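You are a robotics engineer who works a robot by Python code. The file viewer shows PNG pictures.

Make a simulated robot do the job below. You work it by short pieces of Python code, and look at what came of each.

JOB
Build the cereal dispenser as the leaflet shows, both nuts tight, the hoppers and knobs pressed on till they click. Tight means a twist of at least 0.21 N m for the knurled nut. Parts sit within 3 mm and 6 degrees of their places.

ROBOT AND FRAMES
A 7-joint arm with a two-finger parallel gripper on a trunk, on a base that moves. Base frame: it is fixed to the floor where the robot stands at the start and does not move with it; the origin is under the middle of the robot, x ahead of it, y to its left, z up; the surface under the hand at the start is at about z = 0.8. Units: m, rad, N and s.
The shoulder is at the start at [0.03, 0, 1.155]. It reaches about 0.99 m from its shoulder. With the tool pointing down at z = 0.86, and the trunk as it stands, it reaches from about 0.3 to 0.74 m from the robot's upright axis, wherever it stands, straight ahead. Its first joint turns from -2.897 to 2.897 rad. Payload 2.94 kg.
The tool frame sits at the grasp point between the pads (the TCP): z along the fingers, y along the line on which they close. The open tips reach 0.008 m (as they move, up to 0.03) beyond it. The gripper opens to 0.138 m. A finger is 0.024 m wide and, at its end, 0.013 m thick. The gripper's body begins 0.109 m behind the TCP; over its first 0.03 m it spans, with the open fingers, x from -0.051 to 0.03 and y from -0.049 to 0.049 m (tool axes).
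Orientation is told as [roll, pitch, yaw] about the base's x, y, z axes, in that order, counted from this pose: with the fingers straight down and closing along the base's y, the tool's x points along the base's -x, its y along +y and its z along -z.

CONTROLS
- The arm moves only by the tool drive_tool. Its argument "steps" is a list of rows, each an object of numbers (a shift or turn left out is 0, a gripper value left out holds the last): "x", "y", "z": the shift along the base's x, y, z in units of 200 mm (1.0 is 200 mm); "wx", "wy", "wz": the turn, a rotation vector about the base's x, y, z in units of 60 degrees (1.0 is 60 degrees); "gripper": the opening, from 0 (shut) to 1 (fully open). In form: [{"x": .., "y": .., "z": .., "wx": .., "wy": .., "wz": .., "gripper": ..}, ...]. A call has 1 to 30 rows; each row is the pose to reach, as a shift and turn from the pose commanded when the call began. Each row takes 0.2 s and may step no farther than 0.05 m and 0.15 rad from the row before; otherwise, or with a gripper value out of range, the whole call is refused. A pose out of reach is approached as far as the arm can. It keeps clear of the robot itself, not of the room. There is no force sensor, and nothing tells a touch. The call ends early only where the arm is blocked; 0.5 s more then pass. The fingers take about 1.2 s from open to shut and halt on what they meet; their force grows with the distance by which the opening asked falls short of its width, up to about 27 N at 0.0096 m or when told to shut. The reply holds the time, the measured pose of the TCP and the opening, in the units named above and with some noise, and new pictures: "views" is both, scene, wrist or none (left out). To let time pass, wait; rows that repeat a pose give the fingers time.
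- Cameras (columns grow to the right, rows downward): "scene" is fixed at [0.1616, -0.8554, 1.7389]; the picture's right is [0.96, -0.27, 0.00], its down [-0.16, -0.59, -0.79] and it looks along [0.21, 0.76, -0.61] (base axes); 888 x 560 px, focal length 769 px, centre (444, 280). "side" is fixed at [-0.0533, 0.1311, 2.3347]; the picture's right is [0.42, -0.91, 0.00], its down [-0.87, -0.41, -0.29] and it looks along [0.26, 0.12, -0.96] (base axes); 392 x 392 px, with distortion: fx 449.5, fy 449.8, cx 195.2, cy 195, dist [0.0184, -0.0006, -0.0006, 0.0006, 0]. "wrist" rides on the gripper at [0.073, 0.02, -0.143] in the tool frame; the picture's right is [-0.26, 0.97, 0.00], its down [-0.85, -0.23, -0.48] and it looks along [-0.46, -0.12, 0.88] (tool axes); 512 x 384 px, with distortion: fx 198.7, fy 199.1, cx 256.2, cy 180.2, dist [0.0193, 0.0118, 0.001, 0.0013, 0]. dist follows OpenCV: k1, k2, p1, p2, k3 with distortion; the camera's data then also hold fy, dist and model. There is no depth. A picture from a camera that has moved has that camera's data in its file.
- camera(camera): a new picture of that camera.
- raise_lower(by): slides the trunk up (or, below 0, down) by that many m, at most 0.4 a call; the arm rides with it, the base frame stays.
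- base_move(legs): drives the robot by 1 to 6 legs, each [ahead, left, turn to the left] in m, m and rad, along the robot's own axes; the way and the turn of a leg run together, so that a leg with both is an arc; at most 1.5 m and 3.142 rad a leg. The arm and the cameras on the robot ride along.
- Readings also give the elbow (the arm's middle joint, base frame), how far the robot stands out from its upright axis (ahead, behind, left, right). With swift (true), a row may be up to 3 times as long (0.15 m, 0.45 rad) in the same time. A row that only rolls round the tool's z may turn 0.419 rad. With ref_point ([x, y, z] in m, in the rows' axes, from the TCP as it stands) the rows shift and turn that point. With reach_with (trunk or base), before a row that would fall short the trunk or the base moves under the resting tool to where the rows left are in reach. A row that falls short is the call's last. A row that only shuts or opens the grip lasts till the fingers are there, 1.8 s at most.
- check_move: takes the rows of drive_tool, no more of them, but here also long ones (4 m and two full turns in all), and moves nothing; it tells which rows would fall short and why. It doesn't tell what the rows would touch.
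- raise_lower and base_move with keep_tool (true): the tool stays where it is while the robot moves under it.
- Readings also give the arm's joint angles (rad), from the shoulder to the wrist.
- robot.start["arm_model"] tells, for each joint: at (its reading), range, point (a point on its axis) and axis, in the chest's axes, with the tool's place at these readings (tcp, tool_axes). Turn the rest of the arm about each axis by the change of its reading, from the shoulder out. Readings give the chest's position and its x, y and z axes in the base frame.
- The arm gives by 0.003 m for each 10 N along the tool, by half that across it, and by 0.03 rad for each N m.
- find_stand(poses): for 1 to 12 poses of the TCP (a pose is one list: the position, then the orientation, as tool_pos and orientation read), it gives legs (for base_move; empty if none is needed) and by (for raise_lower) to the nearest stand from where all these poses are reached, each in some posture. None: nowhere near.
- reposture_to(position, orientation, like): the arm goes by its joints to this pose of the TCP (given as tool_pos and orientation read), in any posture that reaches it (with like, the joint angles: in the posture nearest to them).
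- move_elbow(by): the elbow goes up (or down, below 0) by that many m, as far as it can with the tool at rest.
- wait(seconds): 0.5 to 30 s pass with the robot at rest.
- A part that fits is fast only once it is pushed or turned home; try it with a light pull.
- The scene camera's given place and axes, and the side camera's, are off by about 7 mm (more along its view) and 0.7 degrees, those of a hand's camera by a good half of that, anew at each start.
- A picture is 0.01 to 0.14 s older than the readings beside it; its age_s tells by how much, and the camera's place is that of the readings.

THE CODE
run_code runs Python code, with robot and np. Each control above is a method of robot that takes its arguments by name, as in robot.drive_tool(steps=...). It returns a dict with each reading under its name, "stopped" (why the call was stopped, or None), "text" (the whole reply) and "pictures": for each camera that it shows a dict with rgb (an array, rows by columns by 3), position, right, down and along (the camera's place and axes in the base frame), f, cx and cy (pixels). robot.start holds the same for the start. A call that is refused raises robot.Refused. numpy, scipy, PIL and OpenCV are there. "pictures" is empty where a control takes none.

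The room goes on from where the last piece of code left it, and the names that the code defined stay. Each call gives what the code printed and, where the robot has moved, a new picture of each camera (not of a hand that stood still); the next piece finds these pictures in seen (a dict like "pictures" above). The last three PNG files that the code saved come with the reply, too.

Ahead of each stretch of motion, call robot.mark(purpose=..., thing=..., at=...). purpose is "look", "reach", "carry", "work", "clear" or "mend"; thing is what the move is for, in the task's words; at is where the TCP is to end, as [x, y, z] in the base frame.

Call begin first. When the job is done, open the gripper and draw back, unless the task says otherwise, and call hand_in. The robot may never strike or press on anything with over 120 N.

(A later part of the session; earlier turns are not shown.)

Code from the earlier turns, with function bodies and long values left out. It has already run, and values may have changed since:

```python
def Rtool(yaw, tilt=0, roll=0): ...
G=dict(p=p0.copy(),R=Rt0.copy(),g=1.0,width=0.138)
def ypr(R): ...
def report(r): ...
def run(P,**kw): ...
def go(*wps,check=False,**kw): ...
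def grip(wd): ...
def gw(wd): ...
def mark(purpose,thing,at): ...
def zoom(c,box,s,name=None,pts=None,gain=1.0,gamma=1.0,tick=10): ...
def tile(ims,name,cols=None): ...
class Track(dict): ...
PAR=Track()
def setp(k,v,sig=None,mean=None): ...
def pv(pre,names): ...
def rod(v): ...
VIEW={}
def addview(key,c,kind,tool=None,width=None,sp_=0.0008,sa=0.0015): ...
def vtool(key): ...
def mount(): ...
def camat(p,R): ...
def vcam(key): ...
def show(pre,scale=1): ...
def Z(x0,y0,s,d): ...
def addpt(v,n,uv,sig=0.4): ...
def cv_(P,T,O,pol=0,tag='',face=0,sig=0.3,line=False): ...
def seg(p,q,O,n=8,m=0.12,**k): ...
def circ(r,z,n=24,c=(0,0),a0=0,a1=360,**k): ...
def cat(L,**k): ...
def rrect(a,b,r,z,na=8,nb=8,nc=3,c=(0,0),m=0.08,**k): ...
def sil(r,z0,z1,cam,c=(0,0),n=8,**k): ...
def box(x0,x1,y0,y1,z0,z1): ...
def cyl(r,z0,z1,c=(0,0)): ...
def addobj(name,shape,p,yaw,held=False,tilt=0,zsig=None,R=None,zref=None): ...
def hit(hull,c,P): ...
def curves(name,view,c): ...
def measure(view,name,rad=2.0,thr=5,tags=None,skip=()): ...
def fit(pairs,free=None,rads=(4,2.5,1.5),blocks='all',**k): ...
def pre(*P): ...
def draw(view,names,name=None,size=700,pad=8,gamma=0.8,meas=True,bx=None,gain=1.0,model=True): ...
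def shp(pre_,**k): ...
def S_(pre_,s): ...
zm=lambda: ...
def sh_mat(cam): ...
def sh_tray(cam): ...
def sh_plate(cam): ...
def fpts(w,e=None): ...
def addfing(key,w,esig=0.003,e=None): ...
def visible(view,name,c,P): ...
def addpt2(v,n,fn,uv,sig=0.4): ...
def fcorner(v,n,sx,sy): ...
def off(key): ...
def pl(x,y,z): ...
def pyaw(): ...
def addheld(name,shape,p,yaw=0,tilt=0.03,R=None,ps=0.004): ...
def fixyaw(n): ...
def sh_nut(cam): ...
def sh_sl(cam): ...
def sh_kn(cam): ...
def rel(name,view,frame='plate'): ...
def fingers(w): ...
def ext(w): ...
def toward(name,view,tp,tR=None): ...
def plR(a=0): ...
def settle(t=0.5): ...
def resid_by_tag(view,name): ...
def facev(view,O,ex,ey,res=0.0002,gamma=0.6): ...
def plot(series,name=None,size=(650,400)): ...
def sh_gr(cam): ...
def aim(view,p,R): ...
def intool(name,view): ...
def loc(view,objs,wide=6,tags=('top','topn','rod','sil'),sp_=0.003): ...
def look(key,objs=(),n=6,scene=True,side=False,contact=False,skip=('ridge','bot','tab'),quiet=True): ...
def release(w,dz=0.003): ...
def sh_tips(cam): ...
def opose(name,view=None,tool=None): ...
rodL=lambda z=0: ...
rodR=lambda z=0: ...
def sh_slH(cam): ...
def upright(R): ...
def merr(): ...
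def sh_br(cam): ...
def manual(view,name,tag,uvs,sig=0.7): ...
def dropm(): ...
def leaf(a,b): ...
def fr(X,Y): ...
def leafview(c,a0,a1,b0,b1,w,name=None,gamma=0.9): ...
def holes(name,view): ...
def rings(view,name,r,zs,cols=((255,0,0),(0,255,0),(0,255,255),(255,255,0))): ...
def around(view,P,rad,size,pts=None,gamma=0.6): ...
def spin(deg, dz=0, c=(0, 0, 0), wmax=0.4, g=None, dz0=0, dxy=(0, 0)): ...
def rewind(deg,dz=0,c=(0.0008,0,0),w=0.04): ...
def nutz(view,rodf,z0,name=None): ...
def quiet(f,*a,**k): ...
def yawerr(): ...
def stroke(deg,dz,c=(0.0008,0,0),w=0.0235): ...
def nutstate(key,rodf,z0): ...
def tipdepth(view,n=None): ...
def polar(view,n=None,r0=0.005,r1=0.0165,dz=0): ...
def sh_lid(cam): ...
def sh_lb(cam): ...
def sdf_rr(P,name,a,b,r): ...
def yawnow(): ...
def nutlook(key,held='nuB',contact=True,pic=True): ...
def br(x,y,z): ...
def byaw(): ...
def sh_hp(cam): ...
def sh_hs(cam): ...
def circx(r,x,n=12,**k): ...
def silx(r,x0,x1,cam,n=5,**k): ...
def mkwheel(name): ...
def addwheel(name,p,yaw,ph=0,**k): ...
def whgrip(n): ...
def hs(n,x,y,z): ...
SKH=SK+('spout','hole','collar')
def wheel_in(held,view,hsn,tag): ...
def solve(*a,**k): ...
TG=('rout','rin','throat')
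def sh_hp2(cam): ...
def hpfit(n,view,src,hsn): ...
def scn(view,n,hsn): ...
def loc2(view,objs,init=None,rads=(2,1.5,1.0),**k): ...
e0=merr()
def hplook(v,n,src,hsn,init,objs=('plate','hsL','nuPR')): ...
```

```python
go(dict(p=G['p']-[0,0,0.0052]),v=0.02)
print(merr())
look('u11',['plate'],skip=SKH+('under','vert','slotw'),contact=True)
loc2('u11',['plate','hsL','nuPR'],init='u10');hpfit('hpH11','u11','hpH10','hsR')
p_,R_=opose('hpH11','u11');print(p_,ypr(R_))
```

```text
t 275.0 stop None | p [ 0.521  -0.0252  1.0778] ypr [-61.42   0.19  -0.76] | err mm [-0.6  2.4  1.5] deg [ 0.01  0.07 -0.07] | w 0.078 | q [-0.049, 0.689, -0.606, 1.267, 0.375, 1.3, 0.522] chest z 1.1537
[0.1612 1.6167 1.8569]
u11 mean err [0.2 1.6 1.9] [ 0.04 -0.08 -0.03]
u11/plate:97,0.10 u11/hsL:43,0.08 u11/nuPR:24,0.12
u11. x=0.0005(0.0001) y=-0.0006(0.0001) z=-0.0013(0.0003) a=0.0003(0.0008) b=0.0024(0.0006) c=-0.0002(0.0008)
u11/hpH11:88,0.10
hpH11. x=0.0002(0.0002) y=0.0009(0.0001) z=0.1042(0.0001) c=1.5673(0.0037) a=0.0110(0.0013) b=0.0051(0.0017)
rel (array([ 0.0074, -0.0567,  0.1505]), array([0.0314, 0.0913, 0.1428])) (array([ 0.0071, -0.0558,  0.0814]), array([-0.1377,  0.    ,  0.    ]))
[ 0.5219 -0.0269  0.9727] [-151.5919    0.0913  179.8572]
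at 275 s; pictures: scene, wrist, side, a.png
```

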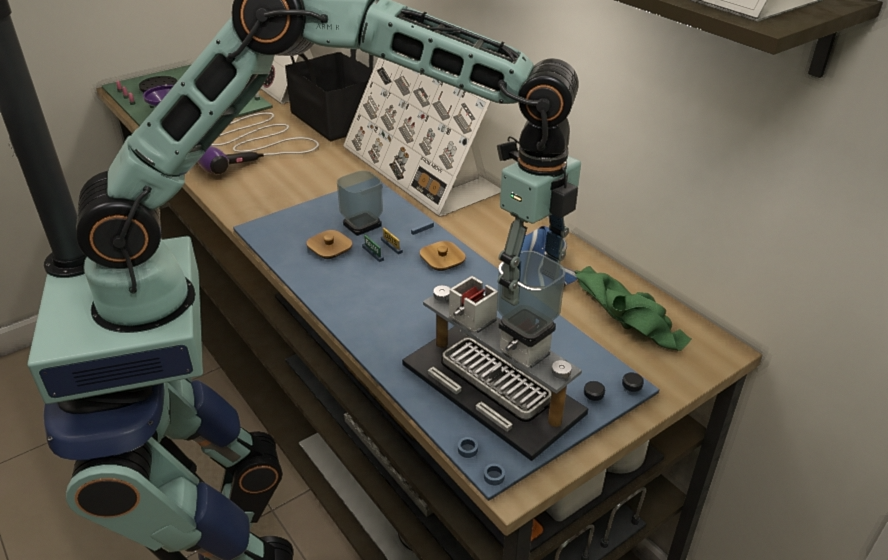

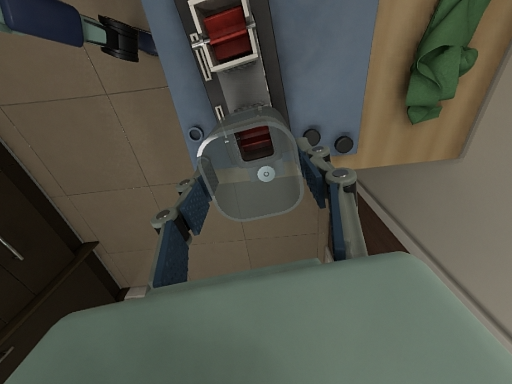

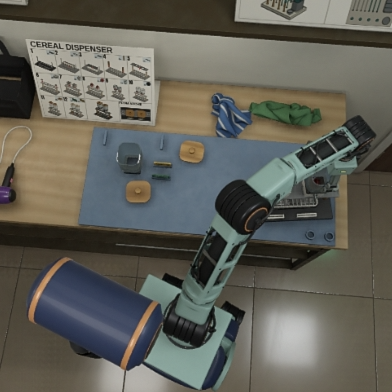

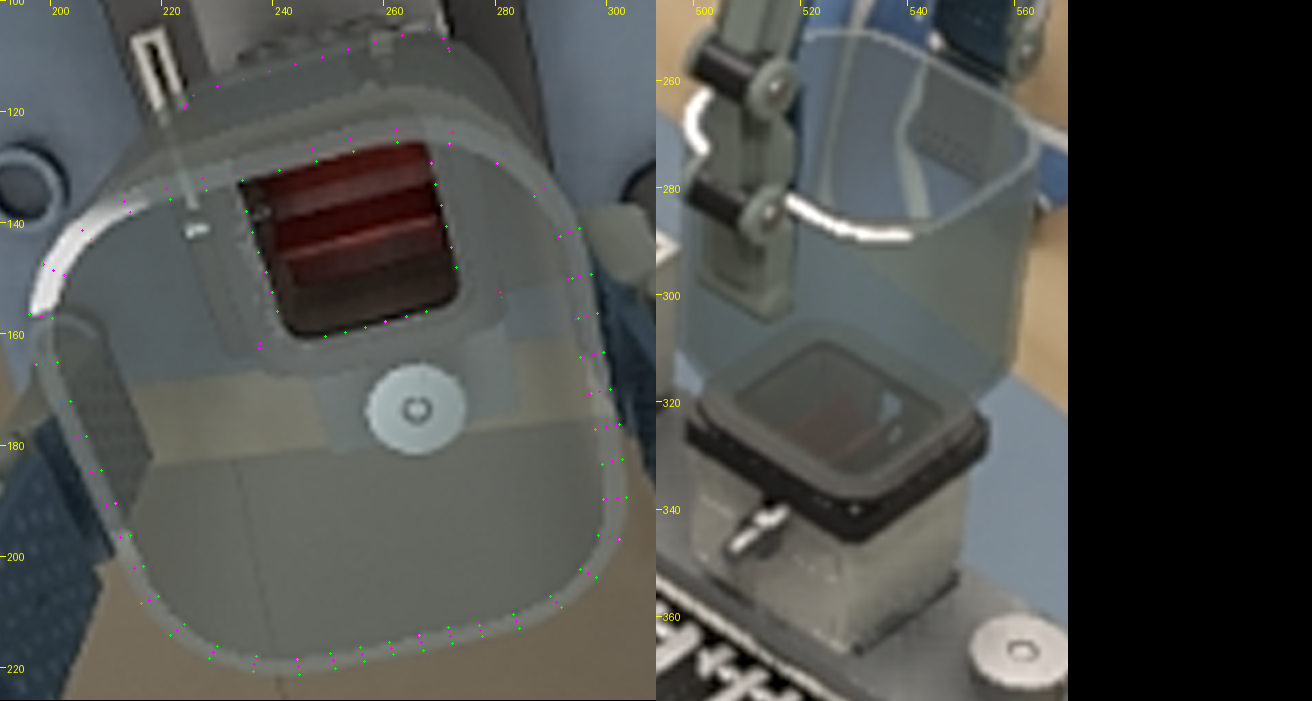

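```python
addobj('hpR','hopper2',p_,pyaw(),zsig=0.001)
addobj('hq2','hopper2',[PAR['hp2.x'],PAR['hp2.y'],0],np.degrees(PAR['hp2.c']),zsig=0,zref=zm)
mark('clear','hopper',G['p']+[0,0,0.05])
release(0.102,0.0008)
yaw=np.degrees(PAR['hp2.c'])-90
p1=G['p']+[0,0,0.052]
ph=np.array([PAR['hp2.x'],PAR['hp2.y'],zm()+0.110+0.048])
pm=ph.copy(); pm[:2]=ph[:2]*0.85+p1[:2]*0.15; pm[2]=ph[2]+0.045
mark('reach','hopper',ph-[0,0,0.054])
W=(dict(p=p1,v=0.12,b=0.012),dict(p=pm,R=Rtool(yaw),g=gw(0.108),b=0.06),dict(p=ph))
go(*W,check=True,v=0.25)
go(*W,v=0.25)
look('v1',['plate'],skip=SKH)
draw('v1',['hq2'],'a.png',pad=25)
```

```text
t 275.7 stop None | p [ 0.521  -0.0252  1.0779] ypr [-61.43   0.21  -0.73] | err mm [-0.6  2.4  0.8] deg [ 0.    0.04 -0.08] | w 0.1021 | q [-0.049, 0.689, -0.606, 1.269, 0.375, 1.3, 0.522] chest z 1.1536
19 rows: every row is in reach
t 280.0 stop None | p [0.3758 0.5715 0.9695] ypr [21.23 -0.19 -0.23] | err mm [ 0.  -1.6  2. ] deg [-0.28  0.09 -0.17] | w 0.1074 | q [-0.908, 0.749, -0.162, 1.379, 0.126, 1.025, 0.351] chest z 1.1539
v1 mean err [ 0.4 -0.5  2. ] [-0.21  0.03 -0.13]
at 280 s; pictures: scene, wrist, side, a.png
```

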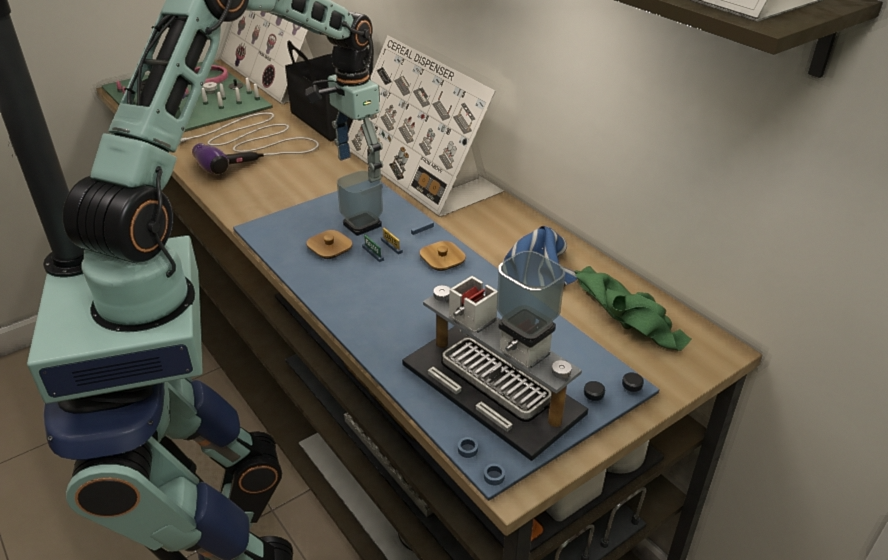

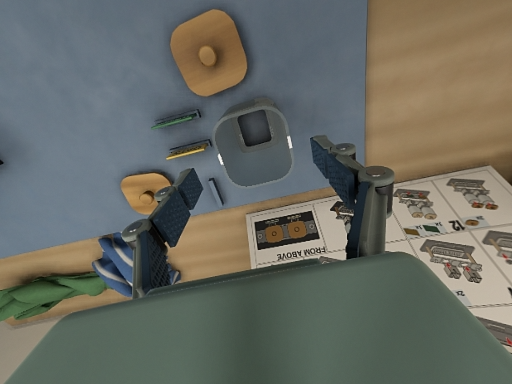

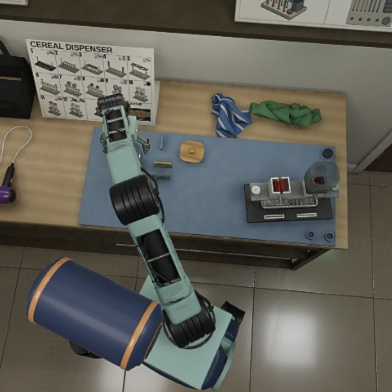

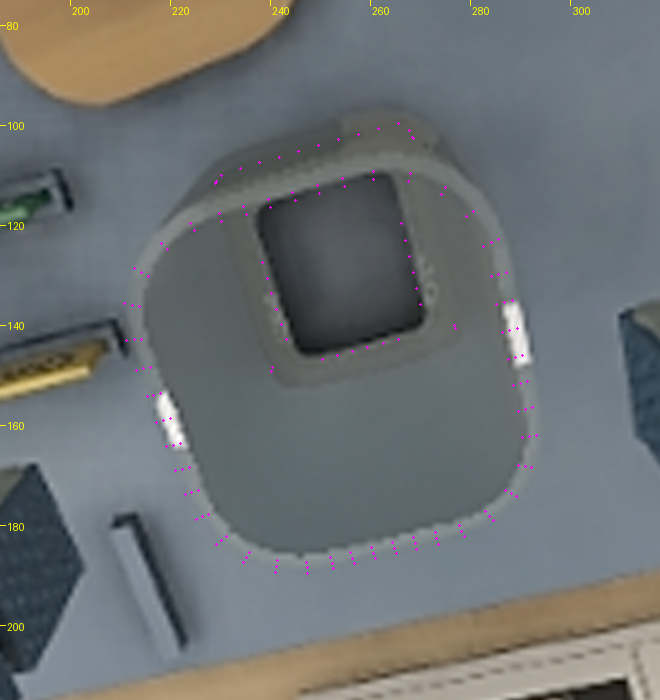

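```python
VIEW['v1']['objs']=[]
loc('v1',['lid2','lid1'],wide=4,tags=('top','topn'))
setp('hq2.z',0,0.001)
fit([('v1','hq2')],free=pre('hq2'),tags=('rim','throat'),thr=2.0,rads=(4,2.5))
fit([('v1','hq2')],free=pre('hq2'),tags=TG,thr=2.0,rads=(1.5,1.0));show('hq2')
draw('v1',['hq2','lid2','lbG','lbY'],'a.png',pad=5,size=1000)
print(intool('hq2','v1'))
```

```text
v1/lid2:28,0.07
v1/lid2:41,0.15 v1/lid1:26,0.10
v1. x=0.0006(0.0003) y=-0.0003(0.0003) z=0.0012(0.0004) a=0.0003(0.0014) b=0.0007(0.0013) c=0.0014(0.0009)
v1/hq2:62,0.17
v1/hq2:93,0.14
hq2 .x=0.3747(0.0001) .y=0.5734(0.0001) .z=0.0005(0.0002) .c=1.9491(0.0047) .a=0.0000(0.0000) .b=0.0000(0.0000)
(array([0.0011, 0.002 , 0.1597]), array([90.3329, -0.1501, -0.1293]))
at 280 s; pictures: a.png
```

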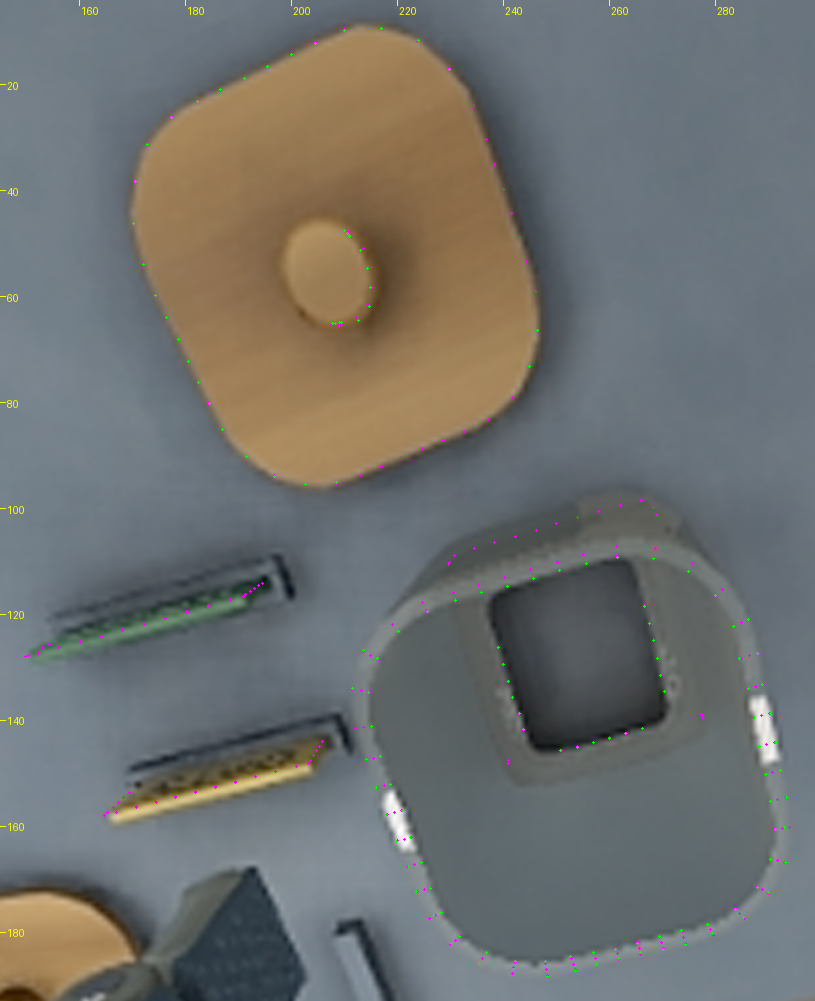

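```python
yaw=np.degrees(PAR['hq2.c'])-90
pt=np.array([PAR['hq2.x'],PAR['hq2.y'],zm()+0.104])
a=aim('v1',pt,Rtool(yaw))
go(dict(**a,g=gw(0.102)),v=0.12)
look('v2',[],skip=SKH)
loc2('v2',['lid2','hq2'],rads=(3,2,1.2),tags=('top','topn','rout','rin','throat'),thr=2.5)
print(intool('hq2','v2'))
draw('v2',['hq2','lid2'],'a.png',pad=15)
```

```text
t 281.3 stop None | p [0.3754 0.5755 0.9111] ypr [21.77  0.13  0.17] | err mm [ 1.5  1.5 -0.1] deg [0.02 0.01 0.04] | w 0.1028 | q [-0.899, 0.826, -0.143, 1.421, 0.136, 0.899, 0.337] chest z 1.1539
v2 mean err [1.2 0.9 0.4] [ 0.06 -0.03  0.05]
v2/lid2:22,0.12 v2/hq2:92,0.11
v2. x=0.0005(0.0001) y=-0.0003(0.0000) z=0.0008(0.0001) a=0.0009(0.0008) b=-0.0001(0.0008) c=0.0005(0.0010)
(array([ 0.0008, -0.0009,  0.1022]), array([89.8723,  0.2419,  0.205 ]))
at 281 s; pictures: scene, wrist, side, a.png
```

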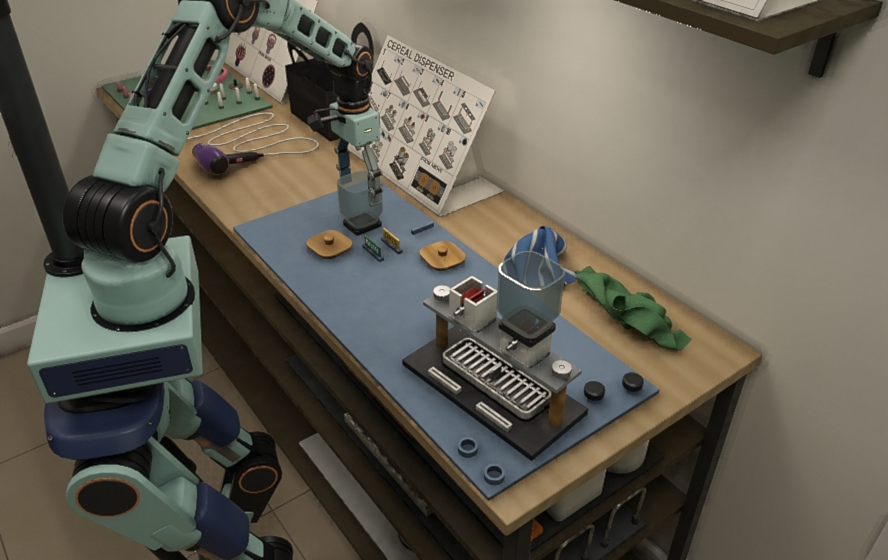

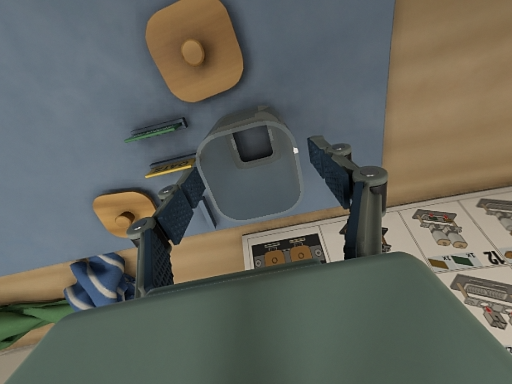

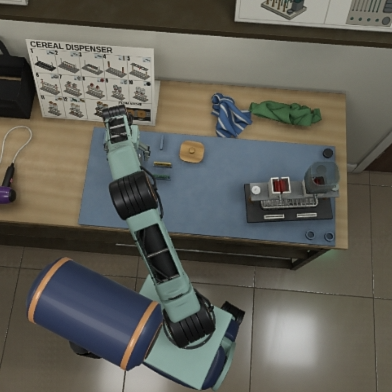

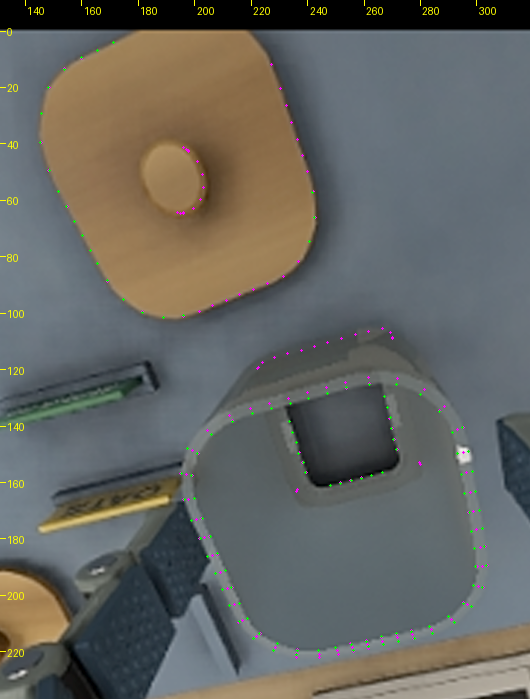

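```python
grip(0.060)
look('v3',[],skip=SKH)
addheld('hqH','hopper2',[0.0008,0,0.1022],yaw=90.0,tilt=0.02)
fit([('v3','hqH')],free=pre('hqH'),tags=TG,thr=2.0,rads=(2,1.2,1.0)); show('hqH')
pH,RH=opose('hqH')
def toolfor(tp,tR,pH,RH):
    R=tR@RH.T;return np.array(tp)-R@pH,R
pt,Rt_=toolfor(hs('hsL',0,0,0.079),opose('hsL')[1],pH,RH);print(pt,ypr(Rt_))
p0=G['p'].copy()
W=(dict(p=p0+[0,0,0.09],v=0.15),dict(p=pt+plR()@np.array([0,0.15,0.03]),R=Rt_),dict(p=pt+plR()@np.array([0,0.0,0.026]),v=0.15,b=0.012),dict(p=pt+[0,0,0.006],v=0.06))
go(*W,check=True)
```

```text
t 282.0 stop None | p [0.3753 0.5752 0.9116] ypr [21.77  0.16  0.15] | err mm [1.4 1.2 0.4] deg [ 0.01 -0.03  0.04] | w 0.0781 | q [-0.899, 0.824, -0.143, 1.422, 0.136, 0.899, 0.337] chest z 1.1539
v3 mean err [1.1 0.6 1. ] [ 0.1  -0.09  0.04]
v3/hqH:87,0.11
hqH .x=0.0004(0.0002) .y=-0.0005(0.0001) .z=0.1027(0.0002) .c=1.5674(0.0038) .a=-0.0068(0.0014) .b=0.0035(0.0017)
[0.4691 0.0719 1.0852] [-61.0726   0.1985   0.3873]
24 rows: every row is in reach
at 282 s; pictures: scene, wrist, side
```

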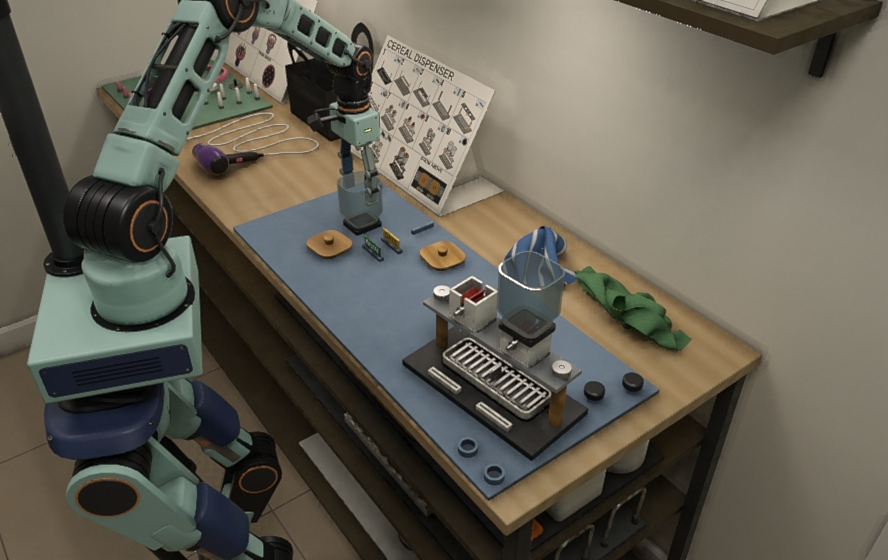

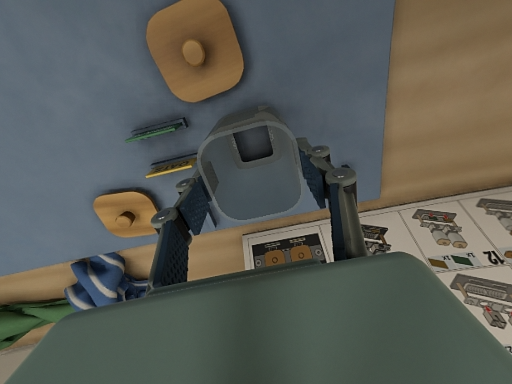

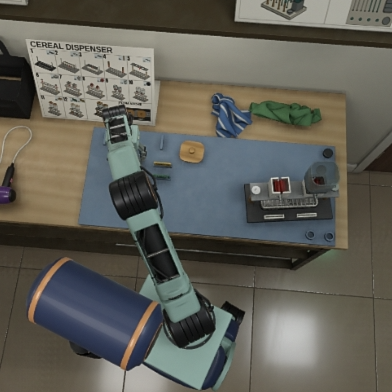

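```python
mark('carry','hopper',pt-[0,0,0.01])
go(*W,v=0.22)
look('v4',['plate'],skip=SKH+('under','vert','slotw'))
loc('v4',['plate','nuPL','hpR'],wide=4,tags=('top','topn'))
VIEW['v4']['skip']=SKH+('under','vert','slotw','foot','cvert','throat','rim')
loc2('v4',['plate','nuPL','hpR'])
VIEW['v4']['skip']=SKH+('under','vert','slotw')
hpfit('hqH4','v4','hqH','hsL');scn('v4','hqH4','hsL')
draw('v4',['plate','nuPL','hpR','hsL'],'b.png',size=1100,bx=(160,10,340,290))
```

```text
t 287.3 stop None | p [0.4703 0.0715 1.0919] ypr [-61.07   0.43   0.23] | err mm [ 1.1 -0.4  0.7] deg [-0.28  0.03  0.  ] | w 0.0781 | q [-0.325, 0.464, -0.656, 1.592, 0.298, 1.178, 0.672] chest z 1.1537
v4 mean err [ 2.1 -0.3  0.6] [-0.23 -0.03  0.07]
v4/plate:36,0.13
v4/plate:97,0.08 v4/nuPL:24,0.16 v4/hpR:75,0.18
v4. x=0.0012(0.0001) y=0.0001(0.0002) z=-0.0006(0.0002) a=0.0007(0.0009) b=0.0019(0.0006) c=-0.0007(0.0008)
v4/plate:96,0.10 v4/nuPL:24,0.19 v4/hpR:34,0.15
v4. x=0.0012(0.0001) y=0.0001(0.0002) z=-0.0005(0.0002) a=0.0000(0.0009) b=0.0016(0.0006) c=-0.0006(0.0008)
v4/hqH4:88,0.13
hqH4. x=0.0001(0.0002) y=-0.0007(0.0001) z=0.1029(0.0001) c=1.5687(0.0037) a=-0.0082(0.0014) b=0.0008(0.0017)
rel (array([0.0096, 0.0536, 0.166 ]), array([ 0.4652,  0.2439, -0.3284])) (array([0.0081, 0.0554, 0.0813]), array([0.3585, 0.    , 0.    ]))
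scene px offsets (seen - model): housing -0.47 hopper [-0.37 -0.59]
at 287 s; pictures: scene, wrist, side, a.png, b.png
```

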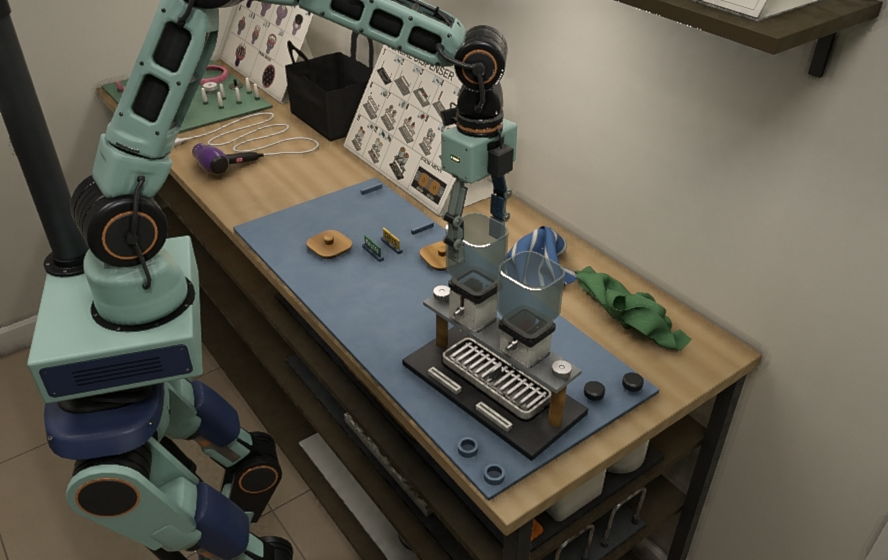

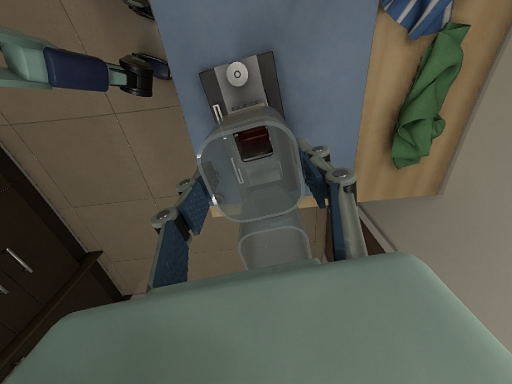

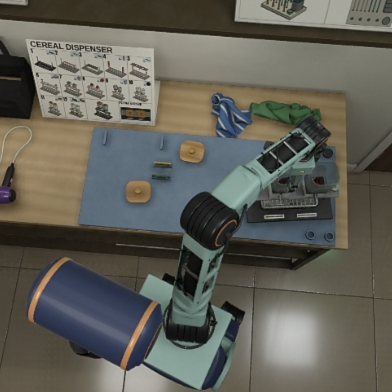

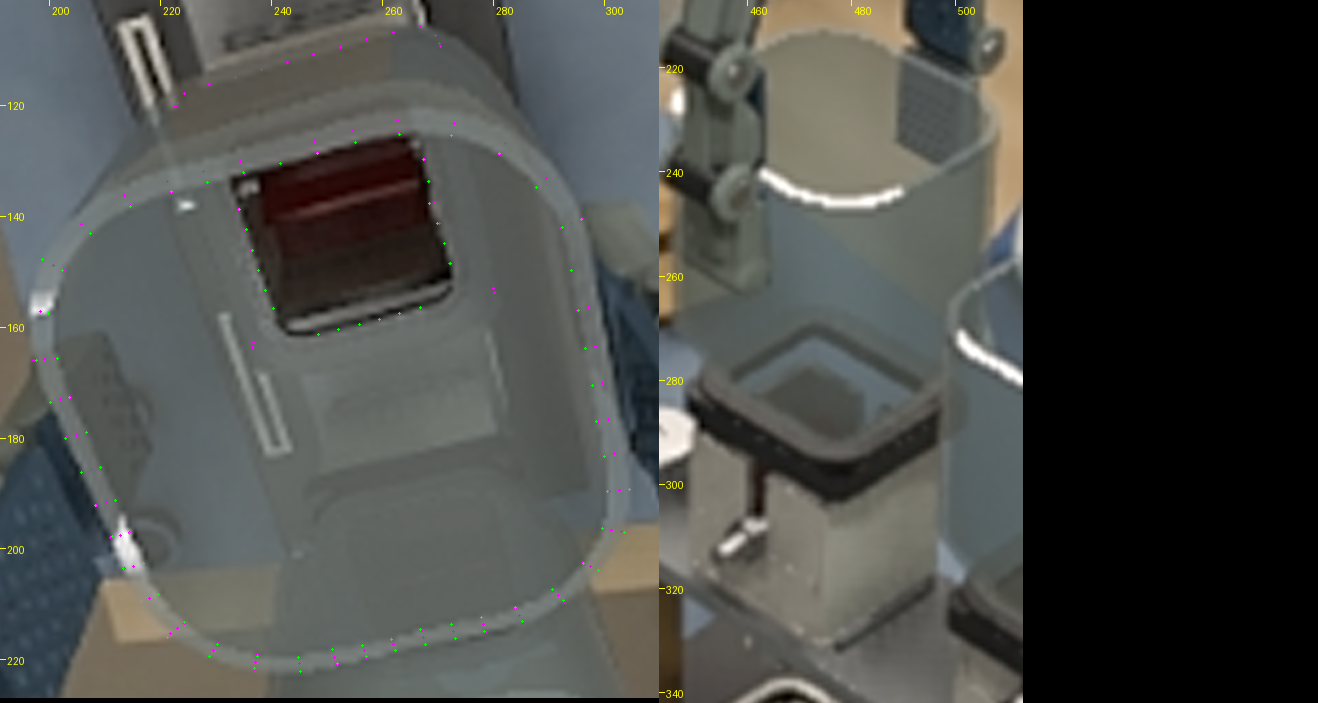

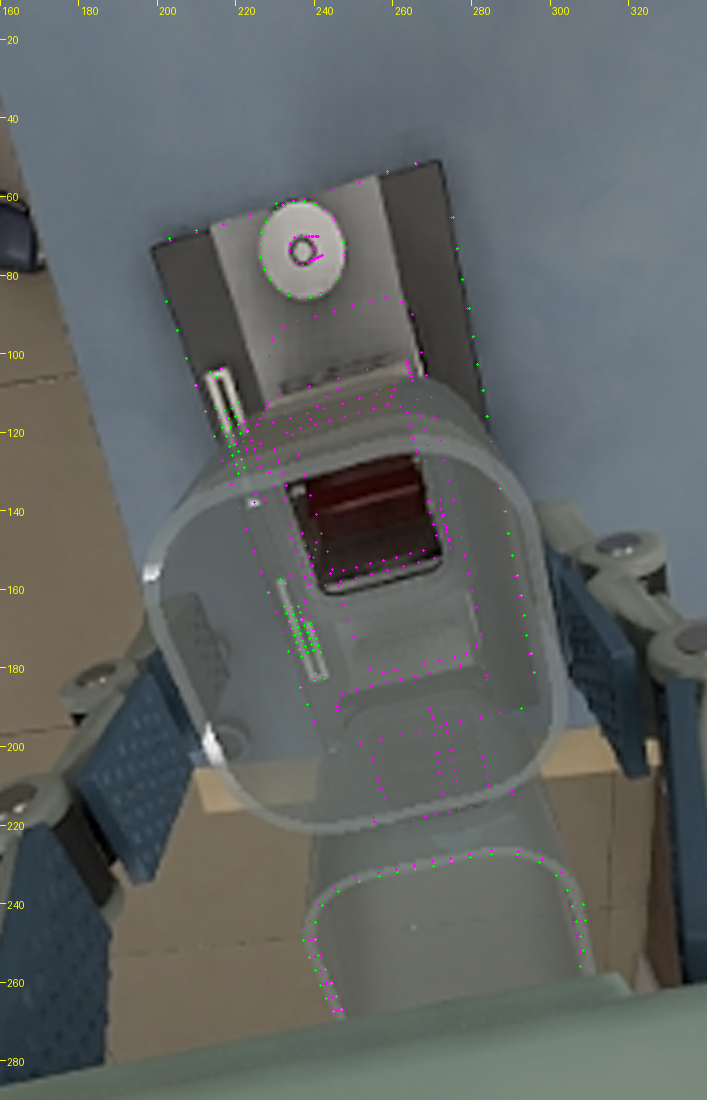

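```python
d=plR()@np.array([-0.0013,0.0013,-0.0042])
go(dict(p=G['p']+d),v=0.02)
def hplook2(v,n,src,hsn,init,objs=('plate','nuPL','hpR')):
    look(v,['plate'],skip=SKH+('under','vert','slotw','foot','cvert','throat','rim'),contact=True)
    loc2(v,list(objs),init=init);VIEW[v]['skip']=SKH+('under','vert','slotw')
    hpfit(n,v,src,hsn);scn(v,n,hsn)
hplook2('v5','hqH5','hqH4','hsL','v4')
```

```text
t 288.0 stop None | p [0.469  0.0733 1.0863] ypr [-61.09   0.4    0.37] | err mm [ 1.6  0.9 -0.7] deg [-0.18 -0.08 -0.02] | w 0.0781 | q [-0.33, 0.459, -0.654, 1.613, 0.297, 1.162, 0.674] chest z 1.1537
v5 mean err [ 0.8  0.4 -0.1] [-0.18 -0.1   0.05]
v5/plate:95,0.10 v5/nuPL:24,0.15 v5/hpR:24,0.14
v5. x=0.0005(0.0001) y=0.0001(0.0002) z=-0.0004(0.0002) a=-0.0013(0.0010) b=0.0020(0.0007) c=0.0002(0.0008)
v5/hqH5:88,0.10
hqH5. x=0.0003(0.0002) y=-0.0006(0.0001) z=0.1028(0.0001) c=1.5675(0.0036) a=-0.0074(0.0014) b=0.0025(0.0017)
rel (array([0.0078, 0.0559, 0.1615]), array([ 0.43  ,  0.1742, -0.2643])) (array([0.0081, 0.0554, 0.0813]), array([0.3585, 0.    , 0.    ]))
scene px offsets (seen - model): housing -0.48 hopper [-0.27 -0.32]
at 288 s; pictures: scene, wrist, side, a.png
```

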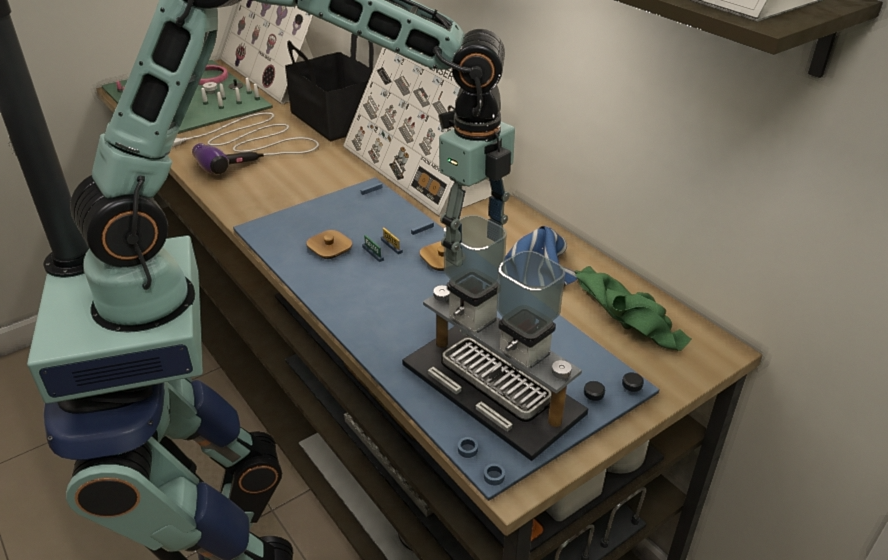

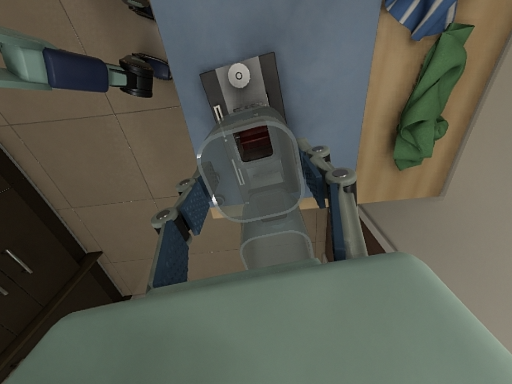

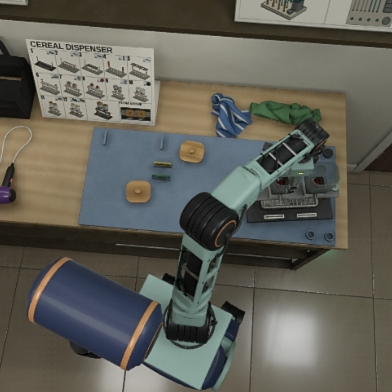

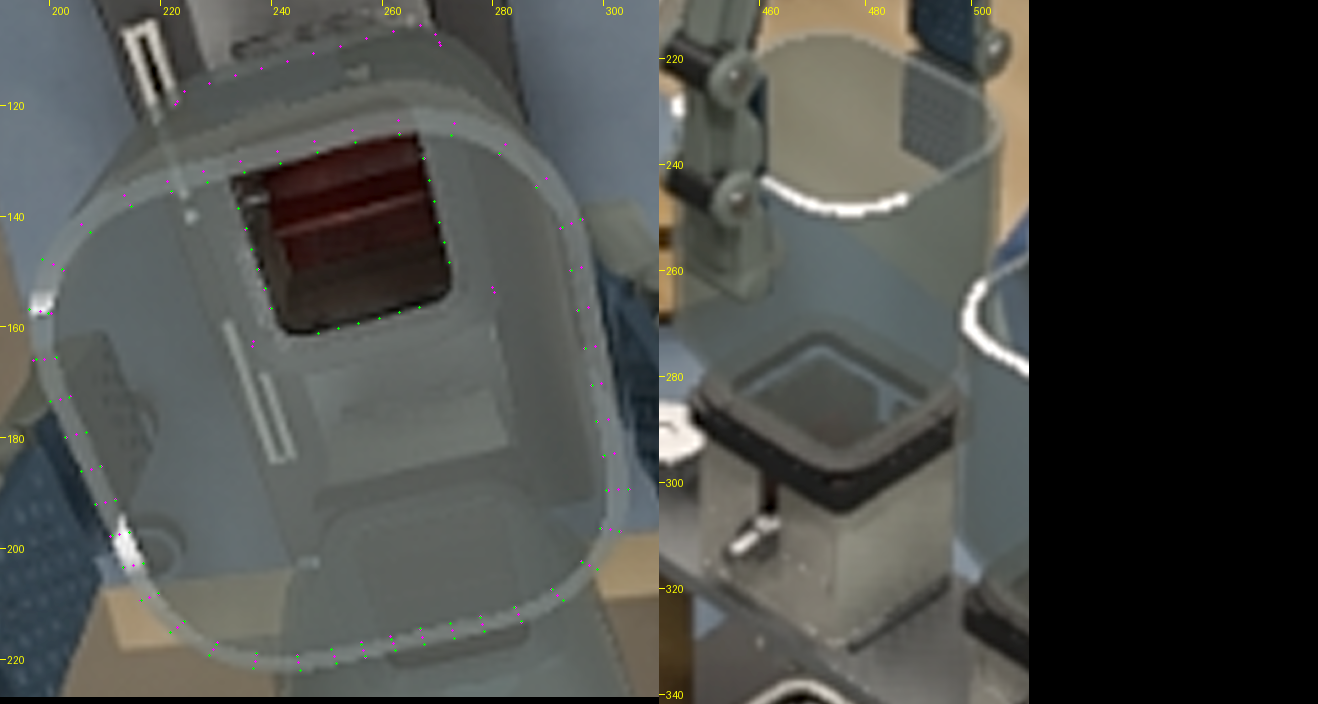

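```python
mark('work','hopper',G['p']-[0,0,0.011])
e0=merr()
go(dict(p=G['p']+plR()@np.array([0.0001,-0.0004,-0.0055])),v=0.015)
e1=merr();print(e0,e1)
if e1[2]-e0[2]<2.3:
    go(dict(p=G['p']-[0,0,0.0125]),v=0.015);print(merr())
hplook2('v6','hqH6','hqH5','hsL','v5')
```

```text
t 288.8 stop None | p [0.4684 0.074  1.0823] ypr [-61.18   0.36   0.39] | err mm [0.7 1.9 0.9] deg [-0.14 -0.08 -0.11] | w 0.0781 | q [-0.326, 0.464, -0.653, 1.618, 0.3, 1.152, 0.67] chest z 1.1537
[ 0.8221  0.3864 -0.0949] [0.5371 0.2074 1.0516]
t 290.0 stop None | p [0.4663 0.0736 1.0745] ypr [-61.11   0.23   0.46] | err mm [-1.4  1.5  5.6] deg [ 0.01 -0.08 -0.03] | w 0.0781 | q [-0.319, 0.473, -0.646, 1.628, 0.311, 1.136, 0.661] chest z 1.1558
[-0.405   0.3641  7.2273]
v6 mean err [-0.4  0.4  7.2] [-0.02 -0.16  0.04]
v6/plate:98,0.08 v6/nuPL:24,0.11 v6/hpR:18,0.07
v6. x=0.0013(0.0001) y=-0.0003(0.0002) z=-0.0004(0.0002) a=-0.0003(0.0009) b=0.0006(0.0007) c=-0.0001(0.0008)
v6/hqH6:88,0.11
hqH6. x=0.0003(0.0002) y=-0.0005(0.0001) z=0.1028(0.0001) c=1.5686(0.0037) a=-0.0069(0.0014) b=0.0027(0.0017)
rel (array([0.0079, 0.0556, 0.1509]), array([ 0.4588, -0.0922, -0.131 ])) (array([0.0081, 0.0554, 0.0813]), array([0.3585, 0.    , 0.    ]))
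scene px offsets (seen - model): housing -0.43 hopper [-0.19 -0.21]
at 290 s; pictures: scene, wrist, side, a.png
```

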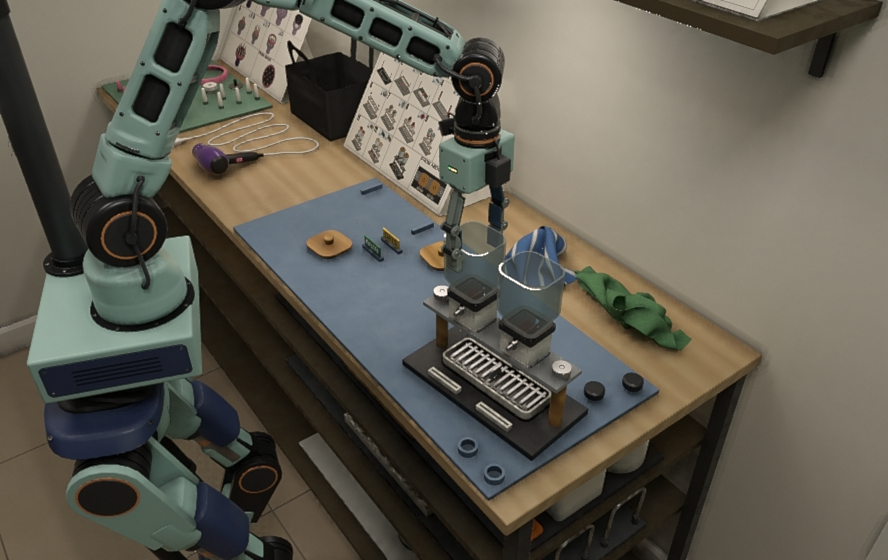

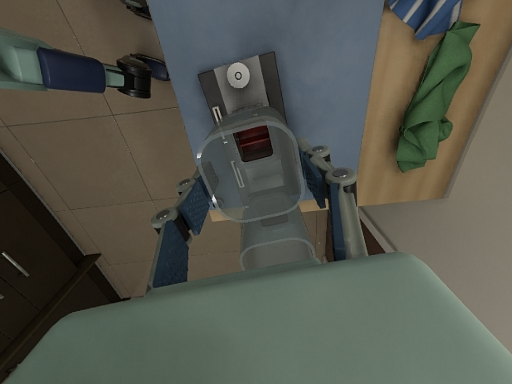

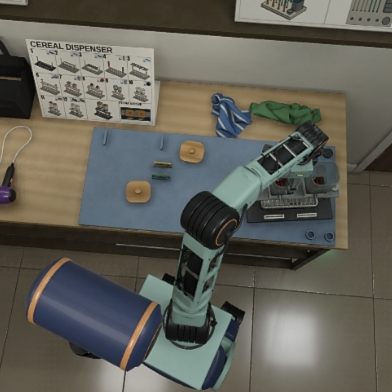

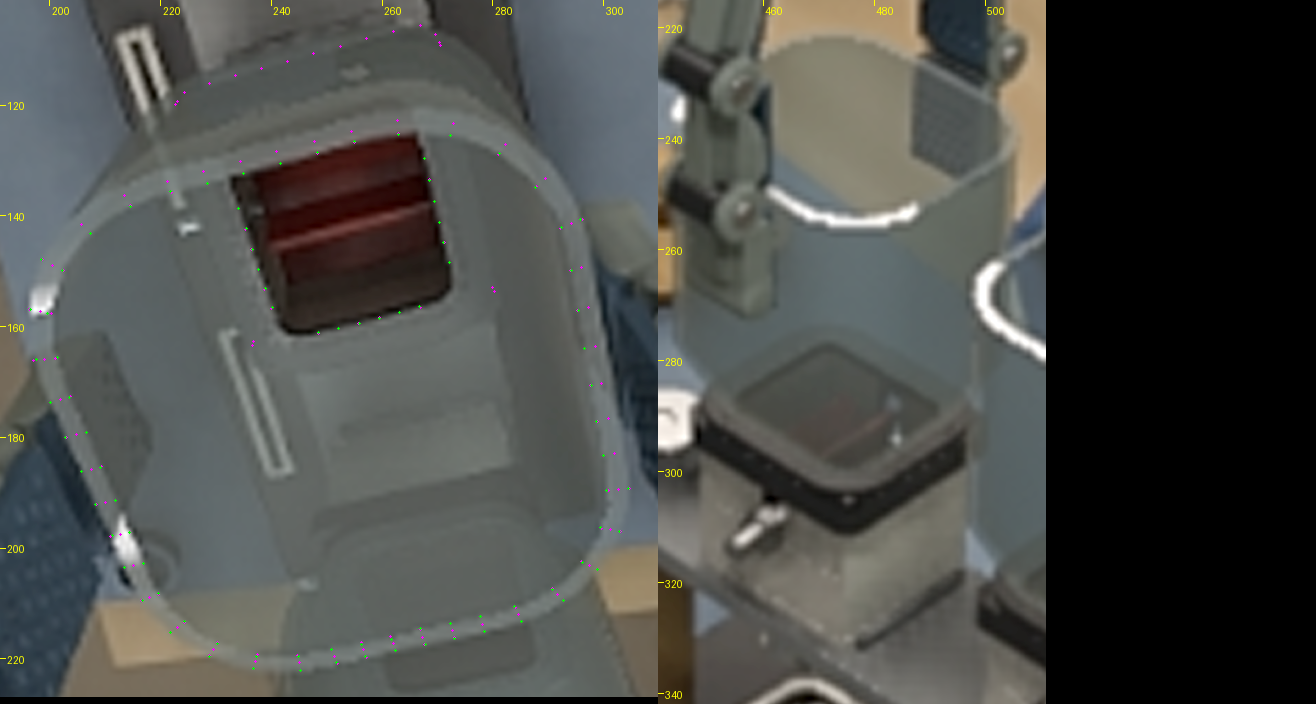

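```python
go(dict(p=G['p']+[0,0,0.0110]),v=0.02)
print(merr())
hplook2('v7','hqH7','hqH6','hsL','v6')
tile([zoom(vcam(v),(225,115,285,175),9,gamma=0.5) for v in('v6','v7')]+[zoom(vcam(v+'S'),(440,280,505,340),8.3,gamma=0.6) for v in('v6','v7')],'a.png',cols=2)
```

```text
t 291.1 stop None | p [0.4695 0.0724 1.0802] ypr [-61.1    0.3    0.16] | err mm [1.9 0.3 0.3] deg [-0.2   0.15 -0.03] | w 0.0781 | q [-0.346, 0.473, -0.681, 1.62, 0.318, 1.152, 0.656] chest z 1.1527
[ 1.2631 -0.369  -0.0133]
v7 mean err [ 1.3 -0.4 -0. ] [-0.21  0.02  0.03]
v7/plate:97,0.09 v7/nuPL:24,0.18 v7/hpR:21,0.10
v7. x=0.0003(0.0001) y=0.0006(0.0002) z=-0.0004(0.0002) a=-0.0009(0.0009) b=0.0008(0.0007) c=0.0004(0.0008)
v7/hqH7:88,0.10
hqH7. x=0.0003(0.0002) y=-0.0006(0.0001) z=0.1028(0.0001) c=1.5690(0.0036) a=-0.0072(0.0014) b=0.0029(0.0017)
rel (array([0.008 , 0.0553, 0.1546]), array([ 0.4913,  0.2063, -0.2299])) (array([0.0081, 0.0554, 0.0813]), array([0.3585, 0.    , 0.    ]))
scene px offsets (seen - model): housing -0.45 hopper [-0.32 -0.22]
at 291 s; pictures: scene, wrist, side, a.png
```

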